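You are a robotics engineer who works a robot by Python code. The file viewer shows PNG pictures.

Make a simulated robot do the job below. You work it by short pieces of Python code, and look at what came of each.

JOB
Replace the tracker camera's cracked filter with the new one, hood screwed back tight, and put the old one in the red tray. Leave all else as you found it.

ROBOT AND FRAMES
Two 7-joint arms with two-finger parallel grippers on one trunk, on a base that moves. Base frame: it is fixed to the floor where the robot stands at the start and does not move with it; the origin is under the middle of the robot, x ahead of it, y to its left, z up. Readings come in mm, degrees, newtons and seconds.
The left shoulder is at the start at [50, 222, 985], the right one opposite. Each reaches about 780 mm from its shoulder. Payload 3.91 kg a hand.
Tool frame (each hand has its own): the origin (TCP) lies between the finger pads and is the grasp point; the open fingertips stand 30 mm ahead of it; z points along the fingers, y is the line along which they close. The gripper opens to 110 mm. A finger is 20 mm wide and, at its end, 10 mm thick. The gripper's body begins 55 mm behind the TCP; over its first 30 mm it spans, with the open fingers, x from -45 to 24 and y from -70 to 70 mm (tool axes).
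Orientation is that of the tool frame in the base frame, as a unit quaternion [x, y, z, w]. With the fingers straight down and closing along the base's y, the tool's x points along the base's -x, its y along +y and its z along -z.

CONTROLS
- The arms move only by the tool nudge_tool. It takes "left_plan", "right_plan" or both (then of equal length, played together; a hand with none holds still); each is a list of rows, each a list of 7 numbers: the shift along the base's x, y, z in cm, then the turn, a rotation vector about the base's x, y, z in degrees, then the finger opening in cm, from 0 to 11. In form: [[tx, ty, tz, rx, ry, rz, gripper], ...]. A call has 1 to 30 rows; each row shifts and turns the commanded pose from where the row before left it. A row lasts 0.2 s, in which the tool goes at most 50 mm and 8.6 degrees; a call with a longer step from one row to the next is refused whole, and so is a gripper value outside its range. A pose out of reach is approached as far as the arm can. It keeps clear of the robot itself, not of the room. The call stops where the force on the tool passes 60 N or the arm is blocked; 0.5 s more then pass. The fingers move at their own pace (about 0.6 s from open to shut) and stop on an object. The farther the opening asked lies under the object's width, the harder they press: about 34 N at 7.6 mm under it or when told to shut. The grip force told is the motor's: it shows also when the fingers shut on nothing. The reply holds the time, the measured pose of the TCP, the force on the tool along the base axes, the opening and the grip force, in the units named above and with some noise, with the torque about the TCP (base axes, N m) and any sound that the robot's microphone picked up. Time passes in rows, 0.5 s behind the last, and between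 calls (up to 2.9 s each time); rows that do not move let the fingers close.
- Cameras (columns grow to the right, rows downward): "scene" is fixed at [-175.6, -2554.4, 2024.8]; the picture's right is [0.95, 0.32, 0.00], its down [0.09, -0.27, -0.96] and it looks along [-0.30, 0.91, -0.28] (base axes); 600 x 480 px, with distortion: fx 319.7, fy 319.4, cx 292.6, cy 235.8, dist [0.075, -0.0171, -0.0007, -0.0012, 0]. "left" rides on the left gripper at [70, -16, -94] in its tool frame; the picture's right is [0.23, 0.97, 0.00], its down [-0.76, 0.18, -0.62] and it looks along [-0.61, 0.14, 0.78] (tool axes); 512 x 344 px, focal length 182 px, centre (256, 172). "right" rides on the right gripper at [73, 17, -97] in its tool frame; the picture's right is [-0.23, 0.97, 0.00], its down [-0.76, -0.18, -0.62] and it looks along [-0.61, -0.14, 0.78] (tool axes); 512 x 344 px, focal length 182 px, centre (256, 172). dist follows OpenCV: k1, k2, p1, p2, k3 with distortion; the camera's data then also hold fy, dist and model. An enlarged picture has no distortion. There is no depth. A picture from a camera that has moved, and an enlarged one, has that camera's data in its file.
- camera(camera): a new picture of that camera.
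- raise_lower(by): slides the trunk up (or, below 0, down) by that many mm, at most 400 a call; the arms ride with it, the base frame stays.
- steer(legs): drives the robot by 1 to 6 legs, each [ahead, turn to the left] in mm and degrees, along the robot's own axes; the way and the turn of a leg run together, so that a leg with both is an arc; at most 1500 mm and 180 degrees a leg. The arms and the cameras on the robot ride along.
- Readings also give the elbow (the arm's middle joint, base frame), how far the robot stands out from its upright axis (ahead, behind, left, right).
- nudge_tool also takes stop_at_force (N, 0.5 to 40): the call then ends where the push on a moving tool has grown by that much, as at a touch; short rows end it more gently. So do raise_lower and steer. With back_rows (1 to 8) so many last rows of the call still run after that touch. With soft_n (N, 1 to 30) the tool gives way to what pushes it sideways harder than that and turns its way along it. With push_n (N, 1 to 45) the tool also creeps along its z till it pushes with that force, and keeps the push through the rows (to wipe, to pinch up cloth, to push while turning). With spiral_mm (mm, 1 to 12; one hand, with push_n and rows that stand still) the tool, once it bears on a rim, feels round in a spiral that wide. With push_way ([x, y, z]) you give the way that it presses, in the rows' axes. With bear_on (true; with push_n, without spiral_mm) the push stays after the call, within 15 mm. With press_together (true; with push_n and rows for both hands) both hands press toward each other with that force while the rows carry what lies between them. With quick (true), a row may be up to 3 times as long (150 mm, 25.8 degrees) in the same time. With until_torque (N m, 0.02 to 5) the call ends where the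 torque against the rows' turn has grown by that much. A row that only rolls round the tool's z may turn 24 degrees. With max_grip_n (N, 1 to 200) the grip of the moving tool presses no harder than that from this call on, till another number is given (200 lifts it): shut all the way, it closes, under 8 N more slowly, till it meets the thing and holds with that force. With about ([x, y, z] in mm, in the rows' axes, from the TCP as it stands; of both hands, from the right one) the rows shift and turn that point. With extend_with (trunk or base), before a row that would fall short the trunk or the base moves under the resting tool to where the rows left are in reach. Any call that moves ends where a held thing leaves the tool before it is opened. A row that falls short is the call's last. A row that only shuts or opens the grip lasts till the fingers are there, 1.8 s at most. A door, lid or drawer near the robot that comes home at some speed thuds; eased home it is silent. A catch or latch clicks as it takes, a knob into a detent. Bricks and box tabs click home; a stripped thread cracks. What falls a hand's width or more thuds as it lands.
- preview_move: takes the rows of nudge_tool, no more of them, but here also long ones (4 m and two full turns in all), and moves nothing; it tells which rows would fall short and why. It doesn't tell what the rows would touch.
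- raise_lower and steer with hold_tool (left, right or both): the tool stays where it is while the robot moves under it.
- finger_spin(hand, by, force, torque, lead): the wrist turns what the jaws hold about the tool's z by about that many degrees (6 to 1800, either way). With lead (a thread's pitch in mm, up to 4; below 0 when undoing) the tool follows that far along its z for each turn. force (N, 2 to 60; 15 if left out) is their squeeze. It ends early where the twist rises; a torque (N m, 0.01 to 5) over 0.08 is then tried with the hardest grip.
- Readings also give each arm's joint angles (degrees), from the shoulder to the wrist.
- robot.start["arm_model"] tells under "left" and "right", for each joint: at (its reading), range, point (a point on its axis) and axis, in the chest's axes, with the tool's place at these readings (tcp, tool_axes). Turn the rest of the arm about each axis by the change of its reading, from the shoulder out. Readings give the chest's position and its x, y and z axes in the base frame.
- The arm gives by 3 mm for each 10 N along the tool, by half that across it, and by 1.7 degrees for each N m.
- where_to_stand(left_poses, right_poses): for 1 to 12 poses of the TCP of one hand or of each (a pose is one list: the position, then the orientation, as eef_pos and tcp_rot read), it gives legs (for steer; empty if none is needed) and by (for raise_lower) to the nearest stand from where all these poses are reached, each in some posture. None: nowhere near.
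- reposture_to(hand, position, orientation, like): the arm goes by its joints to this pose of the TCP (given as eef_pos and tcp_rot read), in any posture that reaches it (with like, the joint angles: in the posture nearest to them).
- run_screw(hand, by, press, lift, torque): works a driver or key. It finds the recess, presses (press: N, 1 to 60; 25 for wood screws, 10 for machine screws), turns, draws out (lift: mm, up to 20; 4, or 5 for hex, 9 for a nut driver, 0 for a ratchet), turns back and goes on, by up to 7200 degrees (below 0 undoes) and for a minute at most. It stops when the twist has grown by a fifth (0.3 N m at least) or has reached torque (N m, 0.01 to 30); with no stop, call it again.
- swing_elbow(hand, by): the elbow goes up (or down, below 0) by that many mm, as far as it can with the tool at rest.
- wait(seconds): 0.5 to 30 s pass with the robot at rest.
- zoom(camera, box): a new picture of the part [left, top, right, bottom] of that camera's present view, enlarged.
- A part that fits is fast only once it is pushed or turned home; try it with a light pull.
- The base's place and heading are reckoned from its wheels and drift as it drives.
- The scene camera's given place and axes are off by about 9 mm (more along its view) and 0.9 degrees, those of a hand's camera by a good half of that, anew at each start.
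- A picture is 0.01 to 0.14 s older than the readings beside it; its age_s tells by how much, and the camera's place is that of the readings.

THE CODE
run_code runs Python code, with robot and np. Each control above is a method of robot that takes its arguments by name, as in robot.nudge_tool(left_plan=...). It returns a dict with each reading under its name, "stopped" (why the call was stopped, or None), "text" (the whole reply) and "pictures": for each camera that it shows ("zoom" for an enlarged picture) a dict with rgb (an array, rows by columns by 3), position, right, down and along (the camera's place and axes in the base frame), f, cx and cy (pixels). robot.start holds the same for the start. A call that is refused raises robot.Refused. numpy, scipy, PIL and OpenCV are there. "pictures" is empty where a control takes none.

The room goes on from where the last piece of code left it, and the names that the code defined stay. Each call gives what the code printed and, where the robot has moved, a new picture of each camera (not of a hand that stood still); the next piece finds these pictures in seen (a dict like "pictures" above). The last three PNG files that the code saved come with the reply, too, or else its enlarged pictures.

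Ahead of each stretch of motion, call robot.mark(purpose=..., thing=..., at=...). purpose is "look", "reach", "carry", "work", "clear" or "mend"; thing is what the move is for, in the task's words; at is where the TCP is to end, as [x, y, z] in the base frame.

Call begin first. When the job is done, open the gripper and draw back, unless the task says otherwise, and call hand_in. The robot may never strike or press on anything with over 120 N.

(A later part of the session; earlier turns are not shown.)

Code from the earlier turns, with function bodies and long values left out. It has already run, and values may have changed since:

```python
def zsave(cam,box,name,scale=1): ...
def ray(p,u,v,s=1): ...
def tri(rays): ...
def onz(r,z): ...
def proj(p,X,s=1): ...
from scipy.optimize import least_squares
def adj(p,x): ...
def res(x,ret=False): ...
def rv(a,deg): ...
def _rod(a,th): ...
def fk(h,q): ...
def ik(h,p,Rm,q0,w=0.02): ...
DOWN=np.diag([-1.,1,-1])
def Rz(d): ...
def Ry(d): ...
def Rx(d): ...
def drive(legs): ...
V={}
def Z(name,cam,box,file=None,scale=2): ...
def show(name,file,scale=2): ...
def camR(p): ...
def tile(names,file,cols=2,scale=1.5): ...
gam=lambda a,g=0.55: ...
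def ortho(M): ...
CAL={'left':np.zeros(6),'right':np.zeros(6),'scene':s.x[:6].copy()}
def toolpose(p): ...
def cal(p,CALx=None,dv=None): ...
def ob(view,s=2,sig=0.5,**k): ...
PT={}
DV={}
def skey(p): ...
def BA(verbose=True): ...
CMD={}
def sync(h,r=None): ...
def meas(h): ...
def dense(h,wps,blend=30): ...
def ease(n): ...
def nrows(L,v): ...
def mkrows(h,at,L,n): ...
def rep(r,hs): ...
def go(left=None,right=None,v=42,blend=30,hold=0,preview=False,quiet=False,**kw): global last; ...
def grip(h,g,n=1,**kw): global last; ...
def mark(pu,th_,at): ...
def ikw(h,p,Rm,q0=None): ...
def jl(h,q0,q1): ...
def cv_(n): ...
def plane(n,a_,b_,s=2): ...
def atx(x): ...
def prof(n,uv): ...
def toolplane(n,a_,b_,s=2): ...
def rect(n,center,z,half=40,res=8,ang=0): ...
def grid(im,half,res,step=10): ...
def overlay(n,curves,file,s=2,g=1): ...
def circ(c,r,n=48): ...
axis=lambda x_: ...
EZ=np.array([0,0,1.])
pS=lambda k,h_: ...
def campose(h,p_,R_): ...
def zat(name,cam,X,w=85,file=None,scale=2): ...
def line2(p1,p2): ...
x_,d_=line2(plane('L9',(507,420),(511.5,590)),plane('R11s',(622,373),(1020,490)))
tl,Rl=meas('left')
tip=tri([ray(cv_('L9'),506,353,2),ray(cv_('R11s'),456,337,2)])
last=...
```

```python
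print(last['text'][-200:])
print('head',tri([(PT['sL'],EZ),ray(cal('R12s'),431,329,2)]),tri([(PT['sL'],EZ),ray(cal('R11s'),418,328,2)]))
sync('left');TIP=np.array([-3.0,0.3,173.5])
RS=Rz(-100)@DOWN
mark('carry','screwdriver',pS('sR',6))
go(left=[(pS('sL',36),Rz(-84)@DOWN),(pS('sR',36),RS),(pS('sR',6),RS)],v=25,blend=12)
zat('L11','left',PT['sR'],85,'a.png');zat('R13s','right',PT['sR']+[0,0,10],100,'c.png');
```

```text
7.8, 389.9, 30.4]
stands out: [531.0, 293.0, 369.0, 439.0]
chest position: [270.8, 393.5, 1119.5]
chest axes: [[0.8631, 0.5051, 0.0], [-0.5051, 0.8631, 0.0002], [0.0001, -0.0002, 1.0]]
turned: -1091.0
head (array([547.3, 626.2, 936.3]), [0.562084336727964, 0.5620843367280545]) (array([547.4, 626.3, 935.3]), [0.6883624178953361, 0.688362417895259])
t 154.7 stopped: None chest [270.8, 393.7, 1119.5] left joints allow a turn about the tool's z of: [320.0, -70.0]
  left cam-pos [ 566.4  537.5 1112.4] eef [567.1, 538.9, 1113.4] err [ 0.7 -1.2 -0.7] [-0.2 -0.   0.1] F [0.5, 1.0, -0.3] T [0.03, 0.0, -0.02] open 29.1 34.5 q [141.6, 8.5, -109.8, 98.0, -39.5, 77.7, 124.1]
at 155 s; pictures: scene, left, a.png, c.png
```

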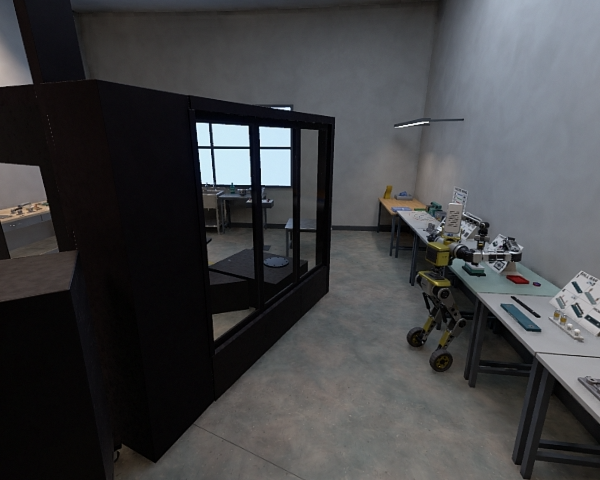

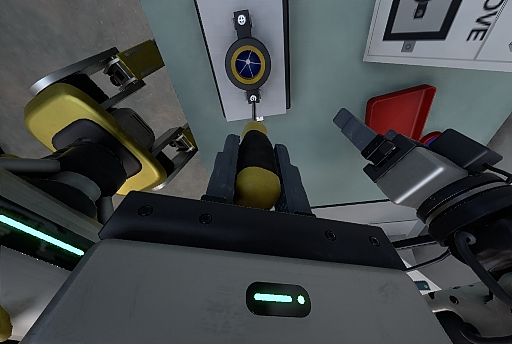

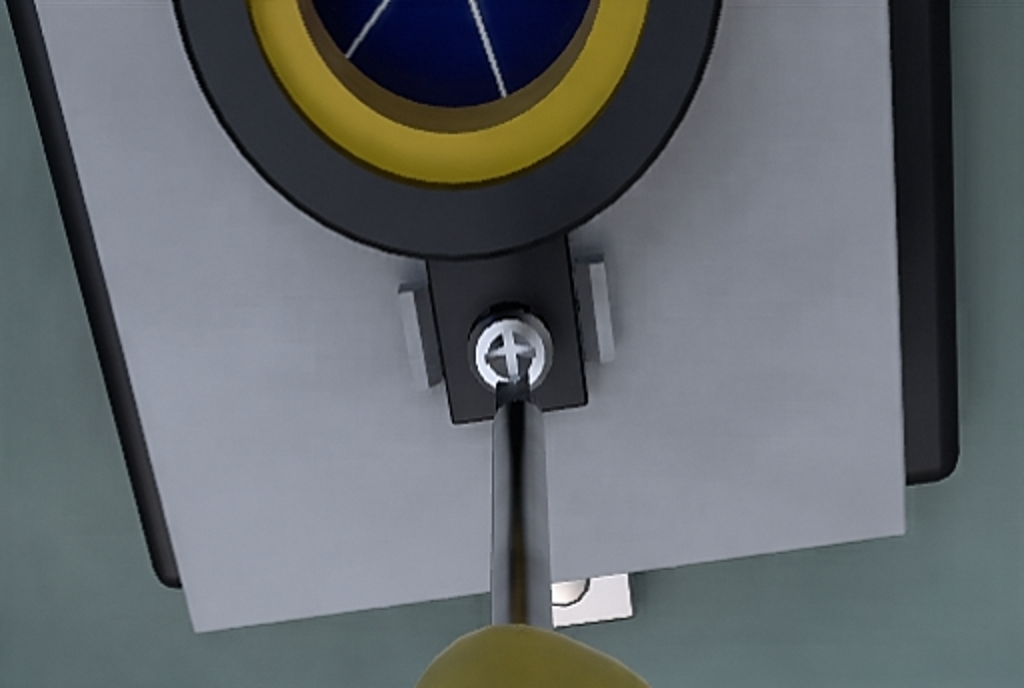

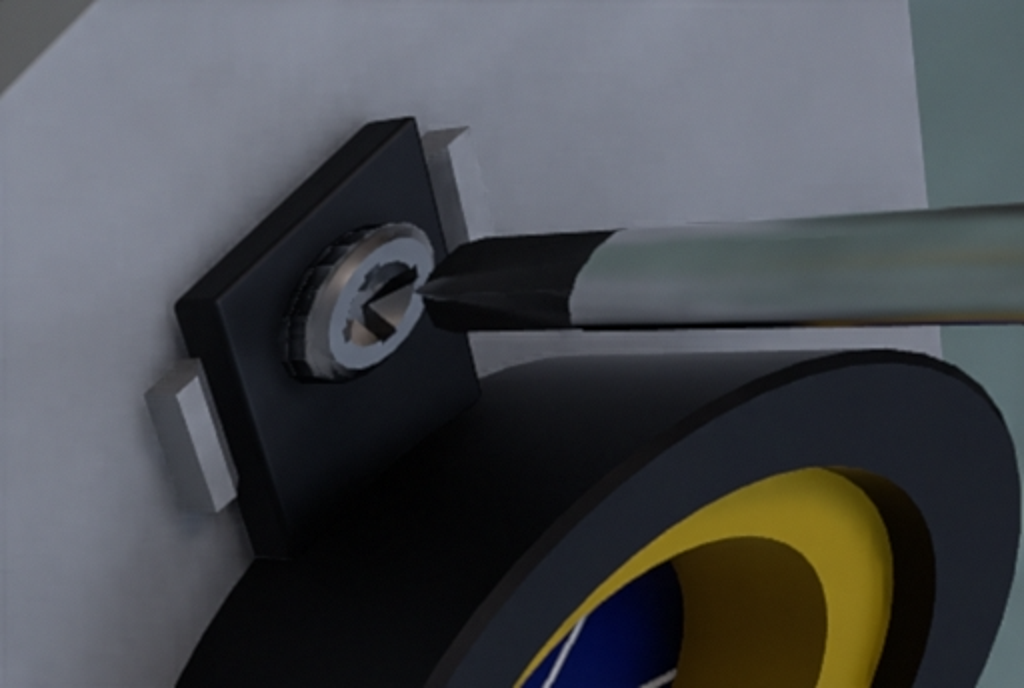

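```python
ob('L11',A=(194,632),D=(905,533),sR=(511,355));ob('R13s',sR=(381,303))
BA(False);print(CAL,PT['sR'],PT['sL'],PT['A'])
tip=tri([ray(cv_('L11'),514,380,2),ray(cv_('R13s'),423,291,2)]);tl,Rl=meas('left')
off=tip[0]-PT['sR'];print(tip,off,Rl.T@(tip[0]-tl))
zat('L11b','left',PT['sL'],85,'b.png');
```

```text
{'left': array([ -0.7,  -0.1,  -0.4,  11.4,  -4.4, -12.2]), 'right': array([-0.3,  0.2, -0.4, -3.3, -2.6, -4.3]), 'scene': array([-0., -0., -0.,  0., -0.,  0.])} [565.3 535.5 933.5] [546.7 625.8 933.3] [523.2 492.7 924.9]
(array([565.9, 534.2, 938.4]), [0.22339865383979268, 0.22339865383969046]) [ 0.6 -1.3  5. ] [ -2.7  -0.2 173.9]
at 155 s; pictures: b.png
```

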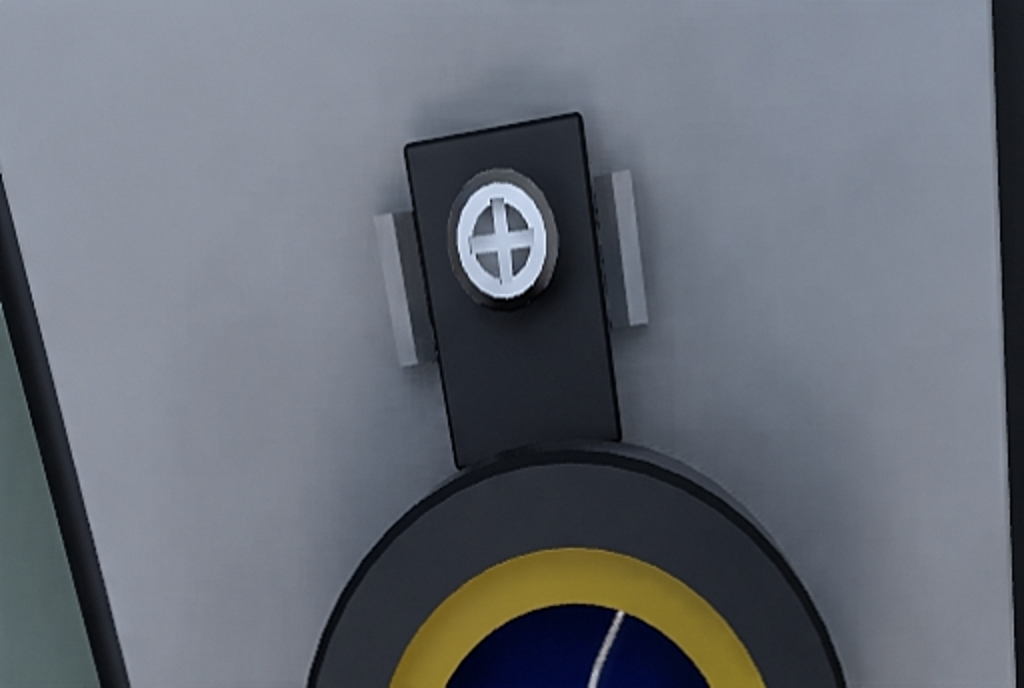

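```python
mark('work','hood screw',CMD['left'][0])
last=robot.run_screw(hand='left',by=-1800,press=10,lift=4)
rep(last,['left'])
zat('L12','left',PT['sR'],85,'a.png');zat('R14s','right',PT['sR']+[0,0,10],100,'c.png');
```

```text
t 210.9 stopped: None chest [270.8, 393.7, 1119.6] turned: -806.0
  left cam-pos [ 567.2  536.9 1112.5] eef [566.2, 536.0, 1113.1] err [ 1.5 -1.8 -0.6] [ 1.3  0.3 20.1] F [-0.1, -0.1, -0.8] T [0.0, -0.01, -0.01] open 29.1 33.7 q [150.2, 3.5, -118.8, 97.5, -29.7, 73.3, 136.8]
at 211 s; pictures: scene, left, a.png, c.png
```

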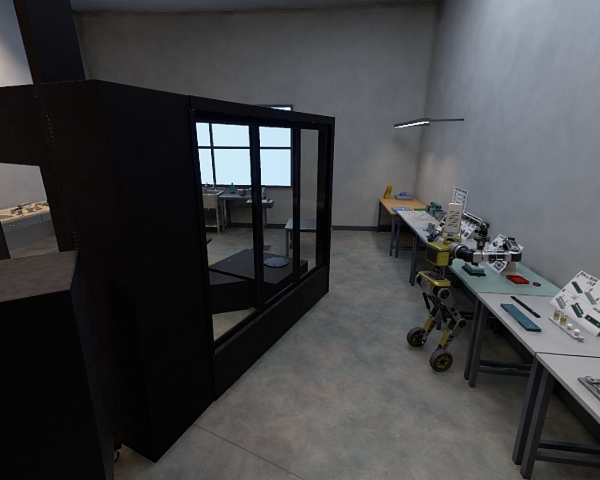

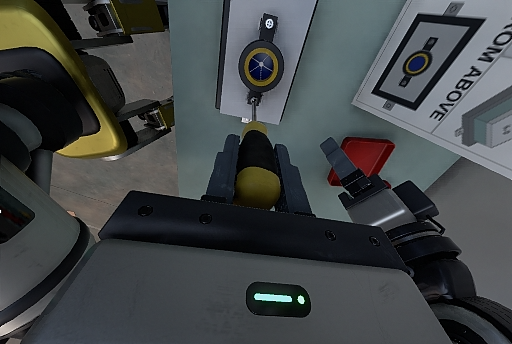

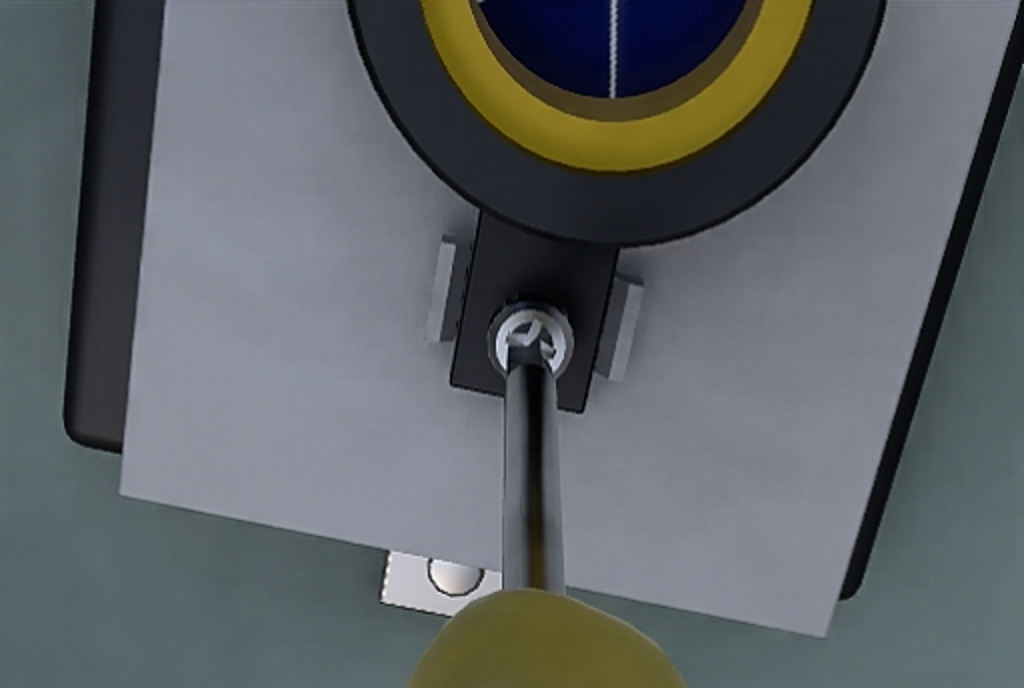

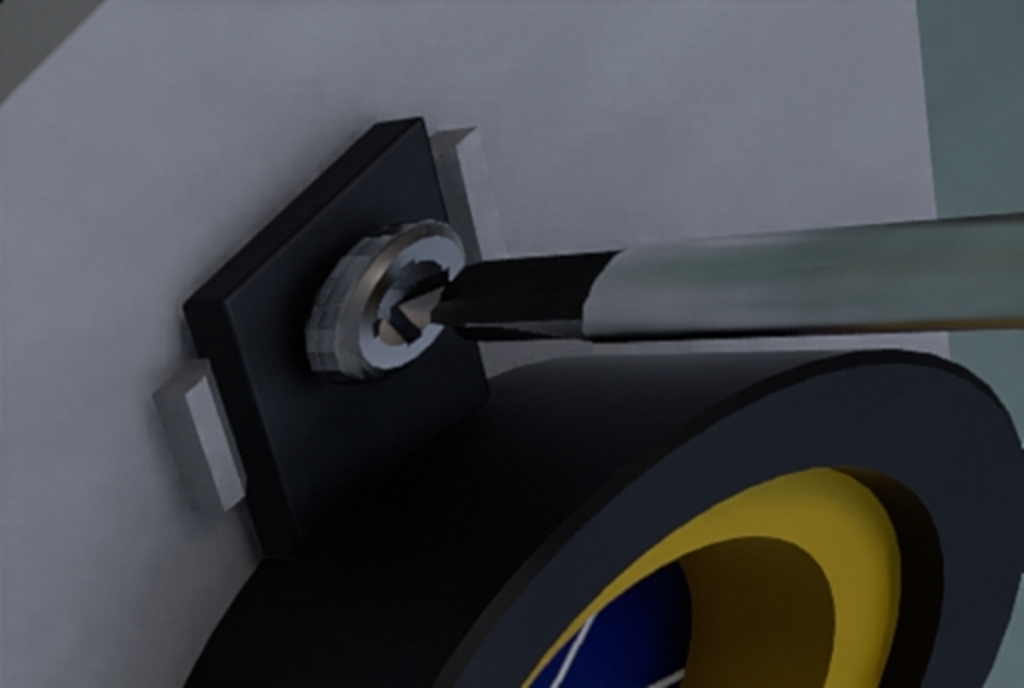

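```python
print(tri([(PT['sR'],EZ),ray(cal('R14s'),411,302,2)]),tri([(PT['sR'],EZ),ray(cal('R13s'),381,303,2)]))
sync('left')
mark('work','hood screw',CMD['left'][0])
last=robot.run_screw(hand='left',by=-1200,press=10,lift=4)
rep(last,['left'])
zat('L13','left',PT['sR'],85,'a.png');zat('R15s','right',PT['sR']+[0,0,10],100,'c.png');zat('R15l','right',PT['sL']+[0,0,10],85,'b.png');
```

```text
(array([565.4, 535.8, 934.4]), [0.3005097739892577, 0.30050977398923334]) (array([565.4, 535.8, 932.3]), [0.2823599317781173, 0.28235993177831265])
t 255.9 stopped: None chest [271.4, 393.7, 1120.3] turned: -1090.0
  left cam-pos [ 565.8  537.6 1113.2] eef [564.7, 537.9, 1113.2] err [-1.4  0.7  0.8] [  0.   -0.3 -15.5] F [0.6, -0.2, -0.9] T [0.01, 0.0, -0.01] open 29.1 34.0 q [151.6, 3.4, -119.8, 98.2, -28.7, 72.2, 120.5]
at 256 s; pictures: scene, left, a.png, c.png, b.png
```

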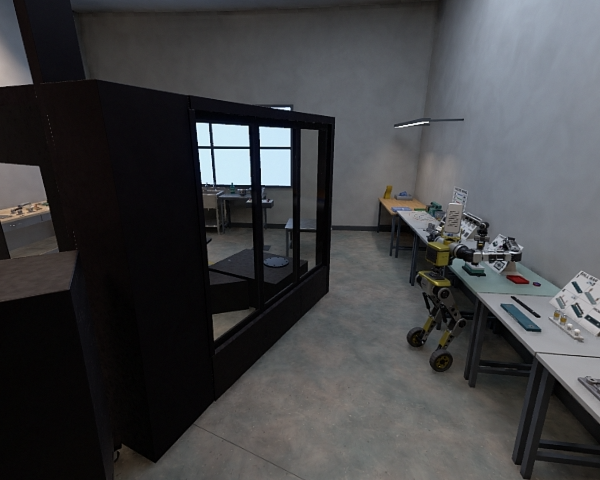

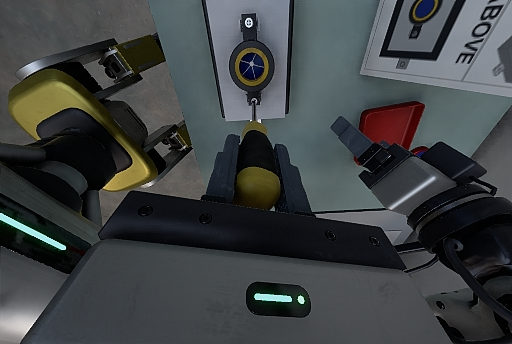

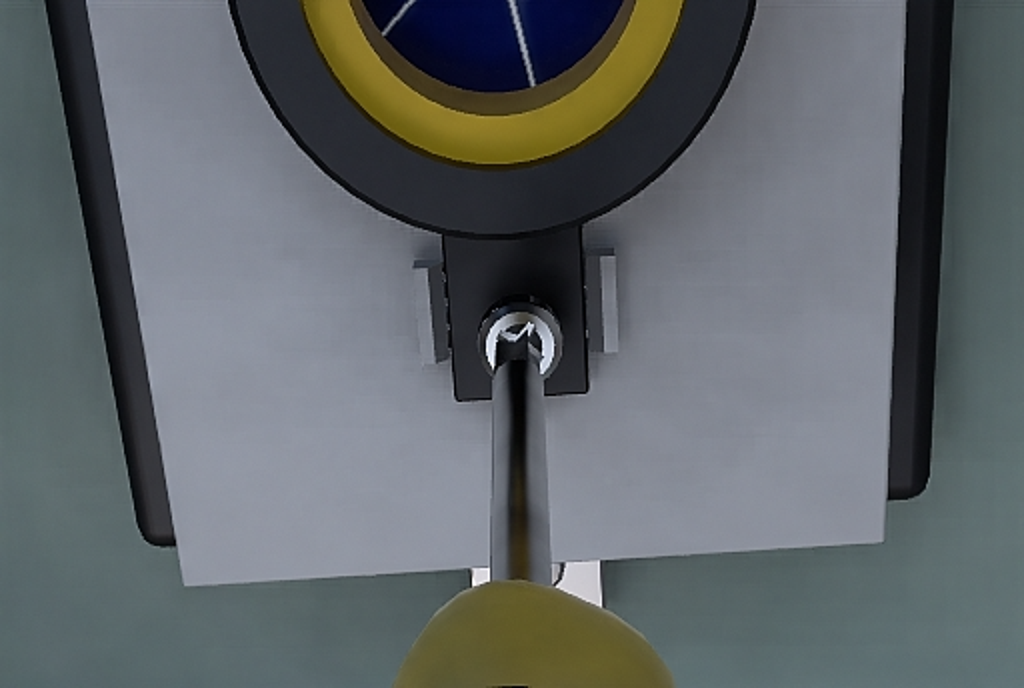

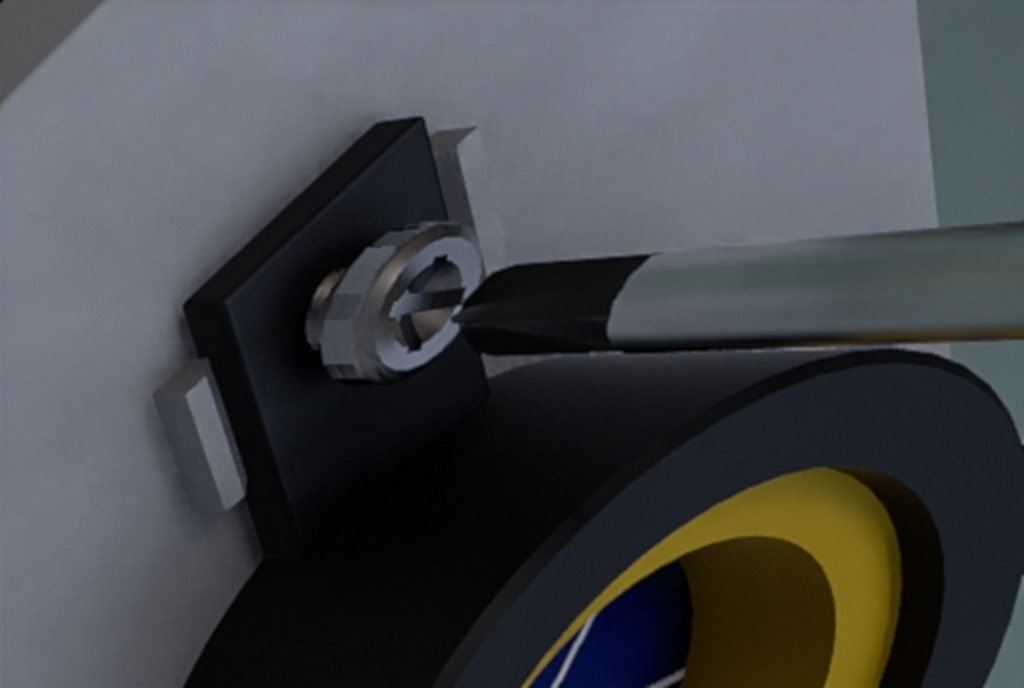

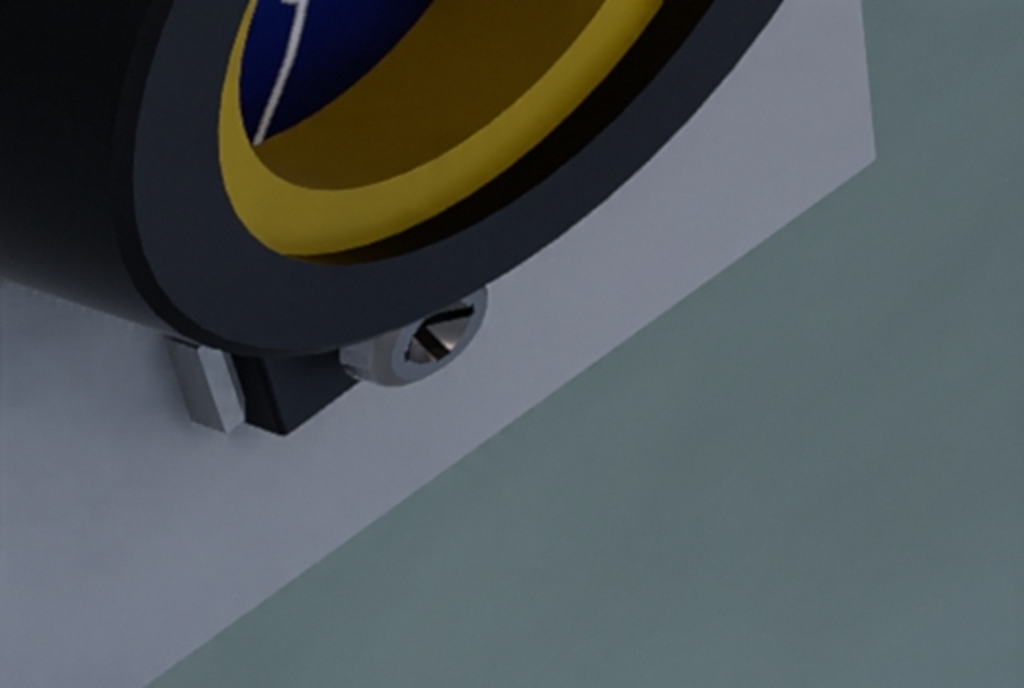

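```python
from scipy.ndimage import map_coordinates,gaussian_filter
def edges(n,c,r,rng=1.5,N=90,arc=None,thr=6):
    cm=cv_(n) if isinstance(n,str) else n;img=gaussian_filter(gam(cm['rgb'],0.6).astype(float),(0.7,0.7,0));out=[]
    for t in np.linspace(0,360,N,endpoint=False):
        e=np.array([np.cos(np.radians(t)),np.sin(np.radians(t)),0])
        if arc is not None:
            v=cm['position']-c;v[2]=0;v/=np.linalg.norm(v)
            if not arc(e@v):continue
        ss=np.linspace(-rng,rng,41);uv=proj(cm,np.array(c)+np.outer(r+ss,e))
        if uv.min()<2 or uv[:,0].max()>img.shape[1]-3 or uv[:,1].max()>img.shape[0]-3:continue
        pr=np.array([map_coordinates(img[...,k],[uv[:,1],uv[:,0]],order=3,prefilter=False) for k in range(3)])
        g=np.linalg.norm(np.gradient(pr,axis=1),axis=0)/np.linalg.norm(uv[1]-uv[0]);i=g.argmax()
        if g[i]>thr and 1<i<39: out.append(ray(cm,*uv[i]))
    return out
def fitc(views,c,r,fixz=False,fixr=False,rng=2,arc=None,it=3,thr=6):
    c=np.array(c,float)
    for k in range(it):
        E=sum([edges(n,c,r,rng if k==0 else min(rng,1.0),arc=arc,thr=thr) for n in views],[])
        O=np.array([e[0] for e in E]);Dd=np.array([e[1] for e in E])
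        def f(x):
            X=O+Dd*((x[2]-O[:,2])/Dd[:,2])[:,None]
            return np.r_[np.linalg.norm(X[:,:2]-x[:2],axis=1)-x[3],1e3*fixz*(x[2]-c[2]),1e3*fixr*(x[3]-r)]
        so=least_squares(f,np.r_[c,r],loss='soft_l1',f_scale=0.15);c,r=so.x[:3],so.x[3]
    return c,round(r,2),len(E),round(float(np.median(np.abs(so.fun))),2)
HC=(PT['sR']+PT['sL'])/2;print(HC,np.mean([PT[k] for k in 'ABCD'],0))
vs=['R1t','L1t','L2t','L3t','L5k','L8','R10','L11']
print('hood inner top',fitc(vs,[*HC[:2],952],21,rng=2,arc=lambda d:d>0.2))
print('hood outer top',fitc(vs,[*HC[:2],952],29,rng=2,arc=lambda d:d<0))
print('hood outer bottom',fitc(['L1t','L2t','R10','R1t','L9'],[*HC[:2],925],29,rng=2,arc=lambda d:d>0.2))
print('ring inner top',fitc(vs,[*HC[:2],949],16,rng=2,arc=lambda d:d>0.2))
fc=onz(ray(cv_('R10f'),390,398,2),863);print(fc)
print('filter inner',fitc(['R10f','L1f','L2f'],fc,18,rng=4,arc=lambda d:d>-0.1))
print('filter outer top',fitc(['R10f','L1f','L2f'],fc,24,rng=4,arc=lambda d:d<0.1))
print('filter outer bot',fitc(['R10f','L1f','L2f'],[*fc[:2],851],24,rng=3,arc=lambda d:d>0.1))
print('tray',[onz(ray(cv_('R10y'),*uv,2),871) for uv in [(305,55),(185,455),(895,385)]])
```

```text
[556.  580.7 933.4] [555.9 580.7 924.9]
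hood inner top (array([556.1, 580.5, 951.8]), np.float64(22.04), 253, 0.08)
hood outer top (array([556.1, 580.5, 950.8]), np.float64(29.59), 325, 0.1)
hood outer bottom (array([556. , 580.6, 925. ]), np.float64(29.69), 157, 0.06)
ring inner top (array([556.1, 580.6, 947.9]), np.float64(16.83), 268, 0.1)
[979.6 437.8 863. ]
filter inner (array([975.9, 439. , 866.6]), np.float64(19.63), 74, 0.12)
filter outer top (array([977.2, 438.9, 864.9]), np.float64(25.38), 85, 0.14)
filter outer bot (array([978.3, 438.9, 853. ]), np.float64(25.67), 70, 0.17)
tray [array([833.3, 403.1, 871. ]), array([934.1, 437.6, 871. ]), array([790.2, 523.7, 871. ])]
at 256 s; pictures: none, as the robot has not moved
```

```python
HC=np.array([556.1,580.6,924.9]);ZT=851.5
sync('left');sync('right')
for yaw in (-130,-150,-165):
    for p_ in [(545,775,1062),(570,775,1062)]:
        c=campose('left',p_,Rz(yaw)@DOWN);print(yaw,p_,c['position'],[proj(c,X).round() for X in (PT['sR'],PT['sL'],HC+[0,0,60])],ikw('left',p_,Rz(yaw)@DOWN)[0])
RHD=Rz(82)@DOWN
print(ikw('right',HC+[0,0,37],RHD),ikw('right',HC+[0,0,100],RHD),ikw('right',[665,385,890],Rz(50)@DOWN))
PL=np.array([555,778,1062.]);RLP=Rz(-160)@DOWN
pl0=CMD['left'][0]
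lw=[(pl0+[0,0,34],),(np.array([553,690,1146.]),Rz(-135)@DOWN),(PL,RLP)]
go(left=lw,preview=True,blend=14)
```

```text
-130 (545, 775, 1062) [ 581.5  850.9 1168. ] [array([317., 211.]), array([294., 184.]), array([313., 221.])] [ 128.1   42.  -115.2  101.3  -62.7   87.    72. ]
-130 (570, 775, 1062) [ 606.5  850.9 1168. ] [array([305., 214.]), array([280., 189.]), array([299., 225.])] [ 126.5   37.6 -115.3   95.4  -62.1   86.5   70.2]
-150 (545, 775, 1062) [ 605.3  833.9 1168. ] [array([358., 191.]), array([321., 170.]), array([353., 204.])] [ 127.7   42.2 -114.6  101.3  -63.    87.4   52.2]
-150 (570, 775, 1062) [ 630.3  833.9 1168. ] [array([346., 198.]), array([309., 179.]), array([339., 211.])] [ 126.    37.7 -114.7   95.4  -62.4   86.8   50.4]
-165 (545, 775, 1062) [ 618.5  816.3 1168. ] [array([389., 167.]), array([340., 154.]), array([384., 183.])] [ 127.4   42.3 -114.2  101.3  -63.2   87.6   37.3]
-165 (570, 775, 1062) [ 643.5  816.3 1168. ] [array([377., 178.]), array([329., 165.]), array([369., 194.])] [ 125.7   37.8 -114.3   95.4  -62.7   87.1   35.5]
(array([ 102.3,   13. ,  -95.9,  107.7,  -79.5,   83.5, -138.1]), np.float64(0.000664487661172752)) (array([ 110.5,   13.2,  -92.5,  105.1,  -70.1,   87.1, -140.7]), np.float64(0.0010767929066576717)) (array([  89.9,   59.3,  -99. ,  128.9,  -95.7,   83. , -129.7]), np.float64(0.0023240363891957154))
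12 rows; every row is in reach
at 256 s; pictures: scene
```

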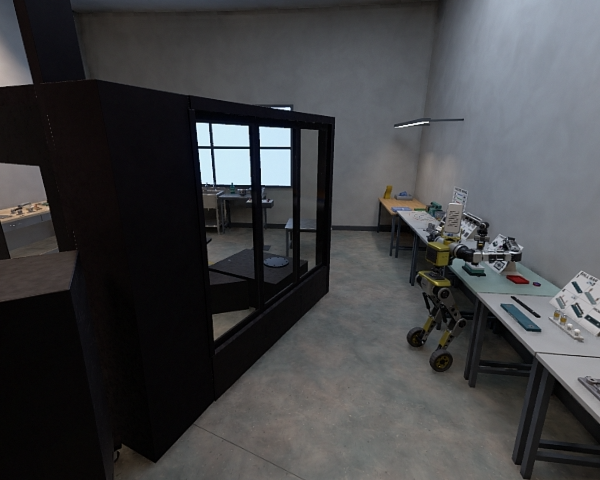

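```python
PL=np.array([555,782,1062.]);RLP=Rz(-182)@DOWN
print([proj(campose('left',PL,RLP),X).round() for X in (PT['sR'],PT['sL'],HC+[0,0,60])])
lw=[(pl0+[0,0,36],),(np.array([553,690,1148.]),Rz(-145)@DOWN),(PL,RLP)]
mark('clear','screwdriver',PL)
go(left=lw,blend=14)
ph=HC+[0,0,72]
mark('reach','hood',HC+[0,0,37])
go(right=[(HC+[20,-8,85],RHD,84),(ph,RHD,82)],blend=20)
zat('L14','left',HC+[0,0,15],150,'a.png');zat('R16','right',HC+[0,0,10],230,'b.png');
```

```text
[array([424., 136.]), array([360., 136.]), array([417., 156.])]
t 259.3 stopped: None chest [271.3, 393.8, 1120.8] left joints allow a turn about the tool's z of: [190.0, -160.0]
  left cam-pos [ 553.7  780.6 1062.8] eef [553.8, 779.8, 1063.0] err [-1.3 -1.4  0.8] [0.2 0.2 0.3] F [0.6, -0.4, -0.5] T [0.0, 0.05, 0.01] open 29.1 34.2 q [129.0, 39.8, -117.5, 98.3, -61.5, 86.1, 18.2]
t 261.2 stopped: None chest [271.4, 393.7, 1120.7] right joints allow a turn about the tool's z of: [360.0, -30.0]
  right cam-pos [557.  580.1 996.8] eef [557.3, 579.3, 996.7] err [ 0.9 -0.5 -0.1] [ 0.3  0.  -0.2] F [-0.2, 0.0, -0.4] T [0.0, -0.03, 0.02] open 81.8 0.0 q [101.7, 13.7, -89.0, 106.8, -78.1, 90.1, -138.2]
at 261 s; pictures: scene, right, left, a.png, b.png
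```

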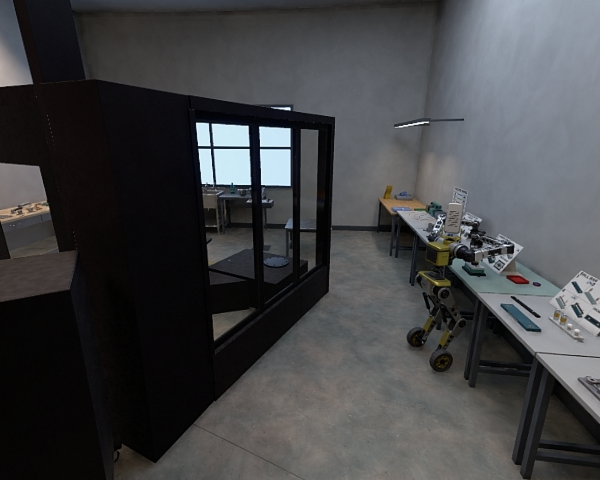

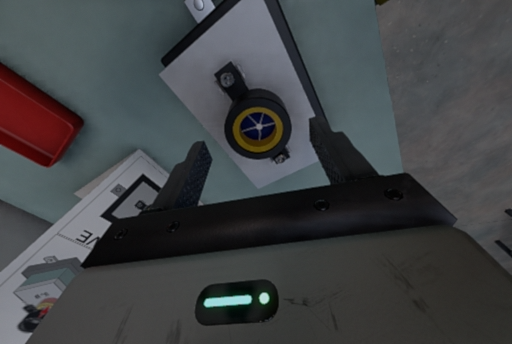

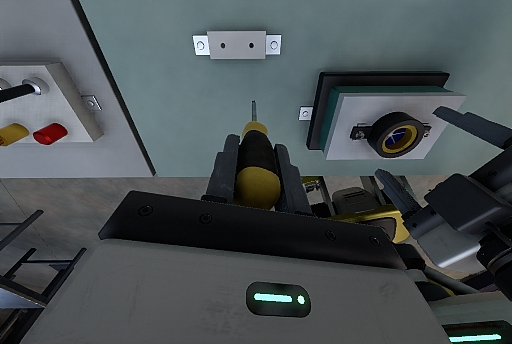

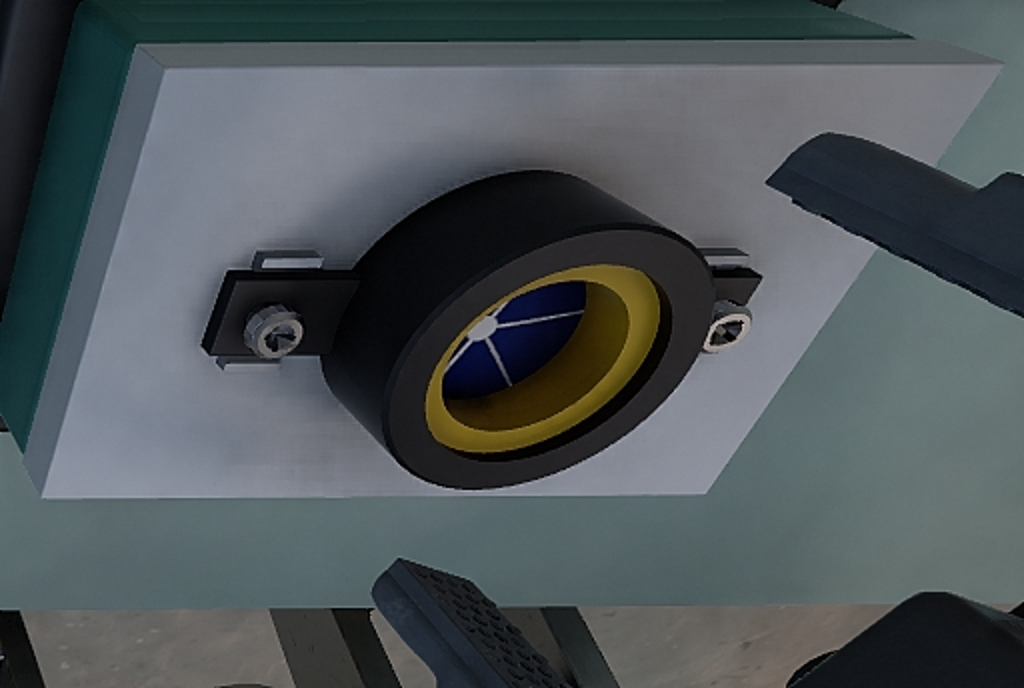

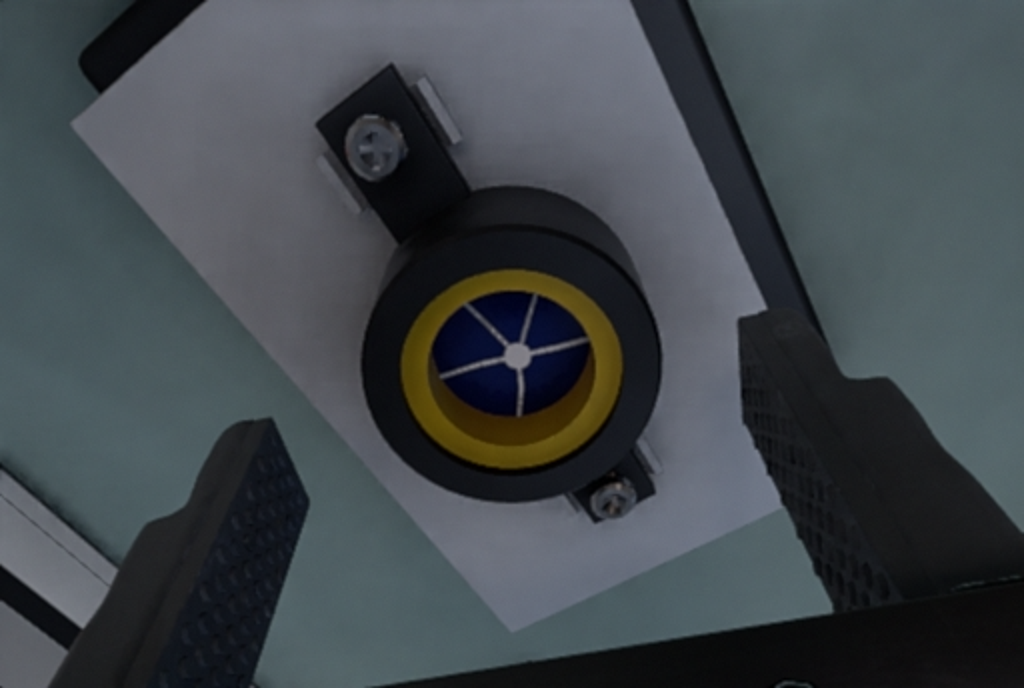

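```python
ob('L14',C=(164,68),D=(1003,64),B=(42,498),A=(706,493),crack=(483,328))
ob('R16',D=(70,124),C=(513,632),crack=(518,356))
BA(False);print(CAL,np.mean([PT[k] for k in 'ABCD'],0),DV[skey(V['R16'])],DV[skey(V['L14'])])
c_=fitc([cal('R16')],[*HC[:2],950.8],29.6,fixz=True,arc=lambda d:d<0.3);print(c_)
tr,Rr=meas('right');d=np.r_[c_[0][:2]-tr[:2],960-tr[2]];print(d)
go(right=[(CMD['right'][0]+d,RHD,70)],v=15)
grip('right',0,max_grip_n=20)
zat('R17','right',HC+[0,0,10],260,'a.png');HOOD_G=meas('right');zat('L15','left',HC+[0,0,15],150)
mark('carry','hood',CMD['right'][0]+[0,0,14])
go(right=[(CMD['right'][0]+[0,0,14],)],v=3,stop_at_force=6)
zat('L16','left',HC+[0,0,15],150,'b.png');zat('R18','right',HC+[0,0,24],260,'c.png');
```

```text
{'left': array([ -0.7,  -0.1,  -0.4,  11.3,  -4.4, -12.1]), 'right': array([-0.2,  0.2, -0.4, -3.3, -2.5, -4.2]), 'scene': array([-0.,  0.,  0.,  0.,  0., -0.])} [556.1 580.9 924.6] [ 0.  -0.  -0.   0.  -0.1 -0. ] [-0.   0.  -0.  -0.3 -0.1  0.2]
(array([556.2, 580.7, 950.8]), np.float64(29.49), 53, 0.05)
[ -0.7   0.6 -36.8]
t 262.1 stopped: None chest [271.5, 393.7, 1120.7] right joints allow a turn about the tool's z of: [360.0, -30.0]
  right cam-pos [555.6 580.7 958.5] eef [556.5, 579.9, 958.5] err [ 0.3 -0.5 -1.6] [ 0.2  0.  -0.1] F [1.2, 0.3, 0.5] T [-0.03, 0.0, 0.06] open 69.9 0.1 q [98.0, 13.5, -92.4, 108.1, -82.9, 86.9, -137.3]
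t 263.1 stopped: None chest [271.4, 393.7, 1120.7] left_mean force: [0.26, 0.16, -0.61] right_mean force: [0.05, 0.19, 0.34] right joints allow a turn about the tool's z of: [360.0, -30.0]
  right cam-pos [555.1 580.6 958.8] eef [556.3, 580.1, 959.5] err [-0.2 -0.5 -1.4] [ 0.2  0.  -0.2] F [-0.7, -0.3, 0.0] T [0.05, 0.01, -0.02] open 58.5 19.8 q [98.1, 13.5, -92.3, 108.1, -82.8, 87.0, -137.3]
t 264.7 stopped: None chest [271.4, 393.7, 1120.7] right joints allow a turn about the tool's z of: [360.0, -30.0]
  right cam-pos [554.5 580.2 973.6] eef [554.6, 581.0, 972.7] err [-0.9 -1.  -0.5] [ 0.2 -0.  -0.1] F [0.6, 0.0, 0.1] T [0.02, 0.03, 0.0] open 58.5 20.6 q [99.3, 13.3, -90.9, 107.7, -81.2, 88.2, -137.4]
at 265 s; pictures: scene, right, a.png, b.png, c.png
```

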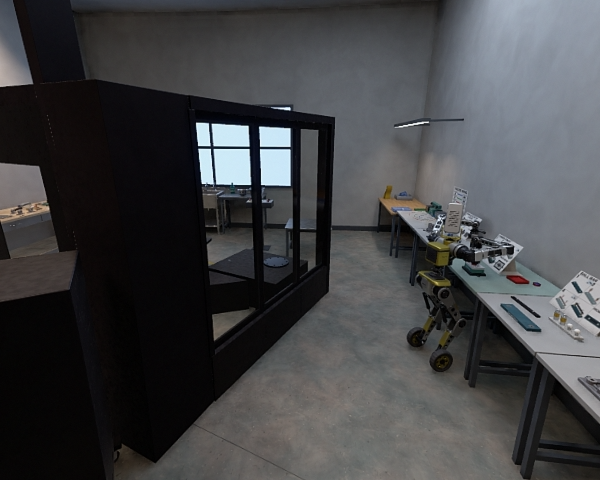

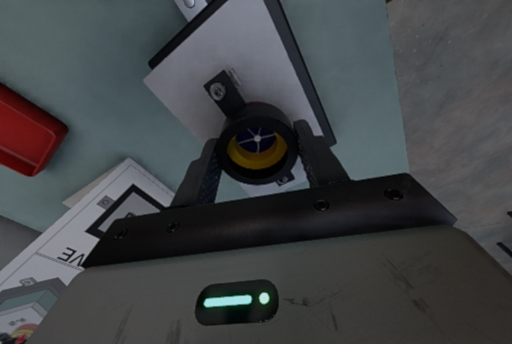

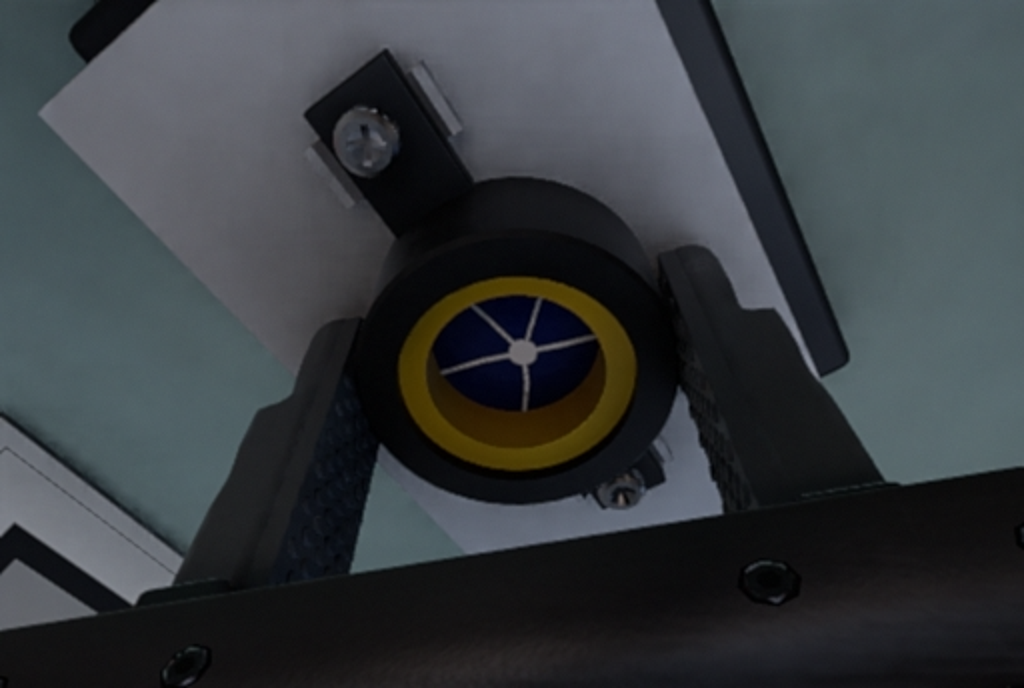

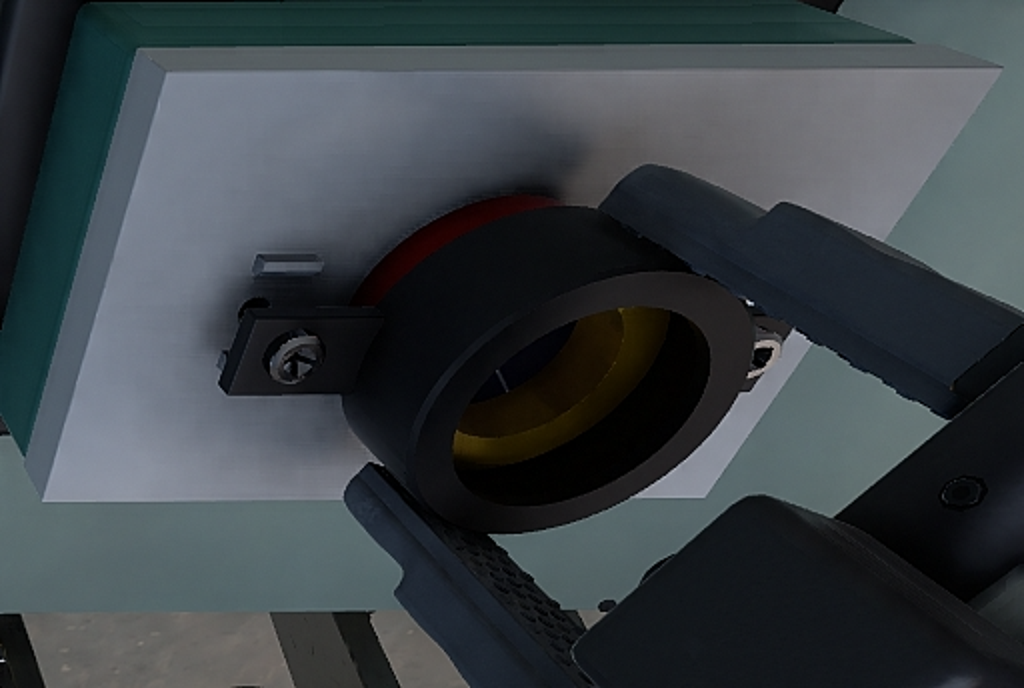

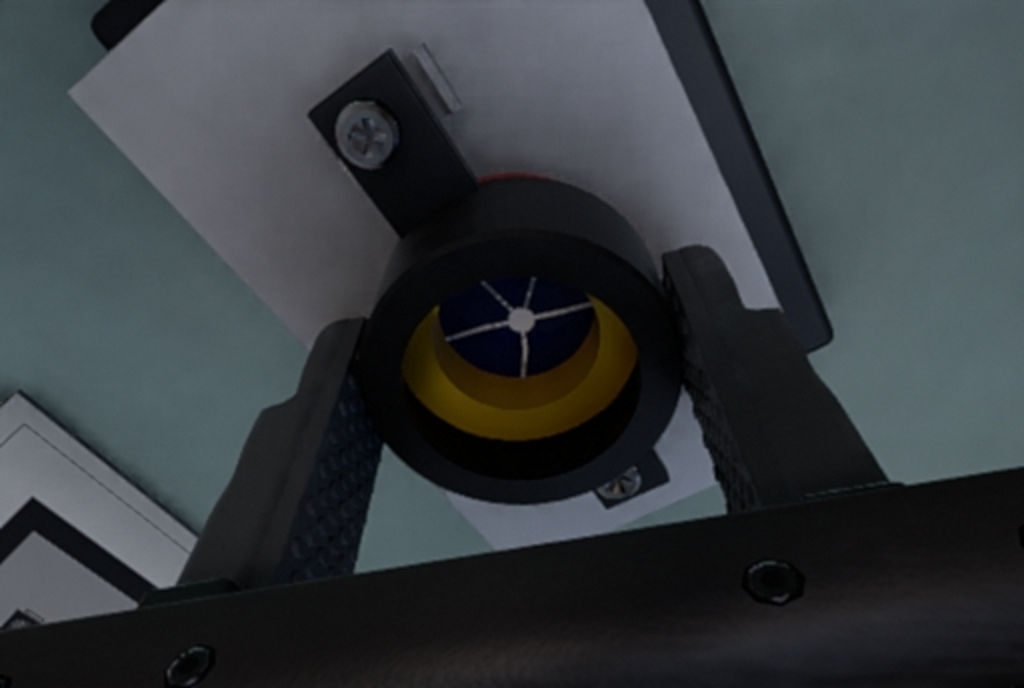

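```python
HG=HOOD_G[0][2]-924.8   # TCP above hood bottom
HOODSPOT=np.array([668,388,ZT+HG]);RH2=Rz(52)@DOWN
p0=CMD['right'][0]
mark('carry','hood',HOODSPOT)
go(right=[(p0+[0,0,16],)],v=8,quiet=True)
zat('L17','left',HC+[0,0,25],170,'a.png')
go(right=[(p0+[0,0,42],),(np.array([655,420,1005.]),Rz(56)@DOWN),(HOODSPOT+[0,0,70],RH2),(HOODSPOT+[0,0,16],RH2)],v=30,blend=18)
zat('R19','right',HOODSPOT+[0,0,-8],260,'b.png');Z('S8','scene',[482,266,518,295],'c.png');
```

```text
t 268.9 stopped: None chest [269.6, 393.3, 1121.1] right joints allow a turn about the tool's z of: [300.0, -40.0]
  right cam-pos [665.6 388.2 900.5] eef [666.0, 387.8, 900.1] err [-2.4  0.2 -1. ] [ 0.2 -0.   0.1] F [-1.2, 0.4, 0.0] T [0.03, 0.01, -0.02] open 58.5 19.8 q [90.8, 59.1, -97.5, 128.7, -93.9, 84.2, -131.9]
at 269 s; pictures: scene, right, a.png, b.png, c.png
```

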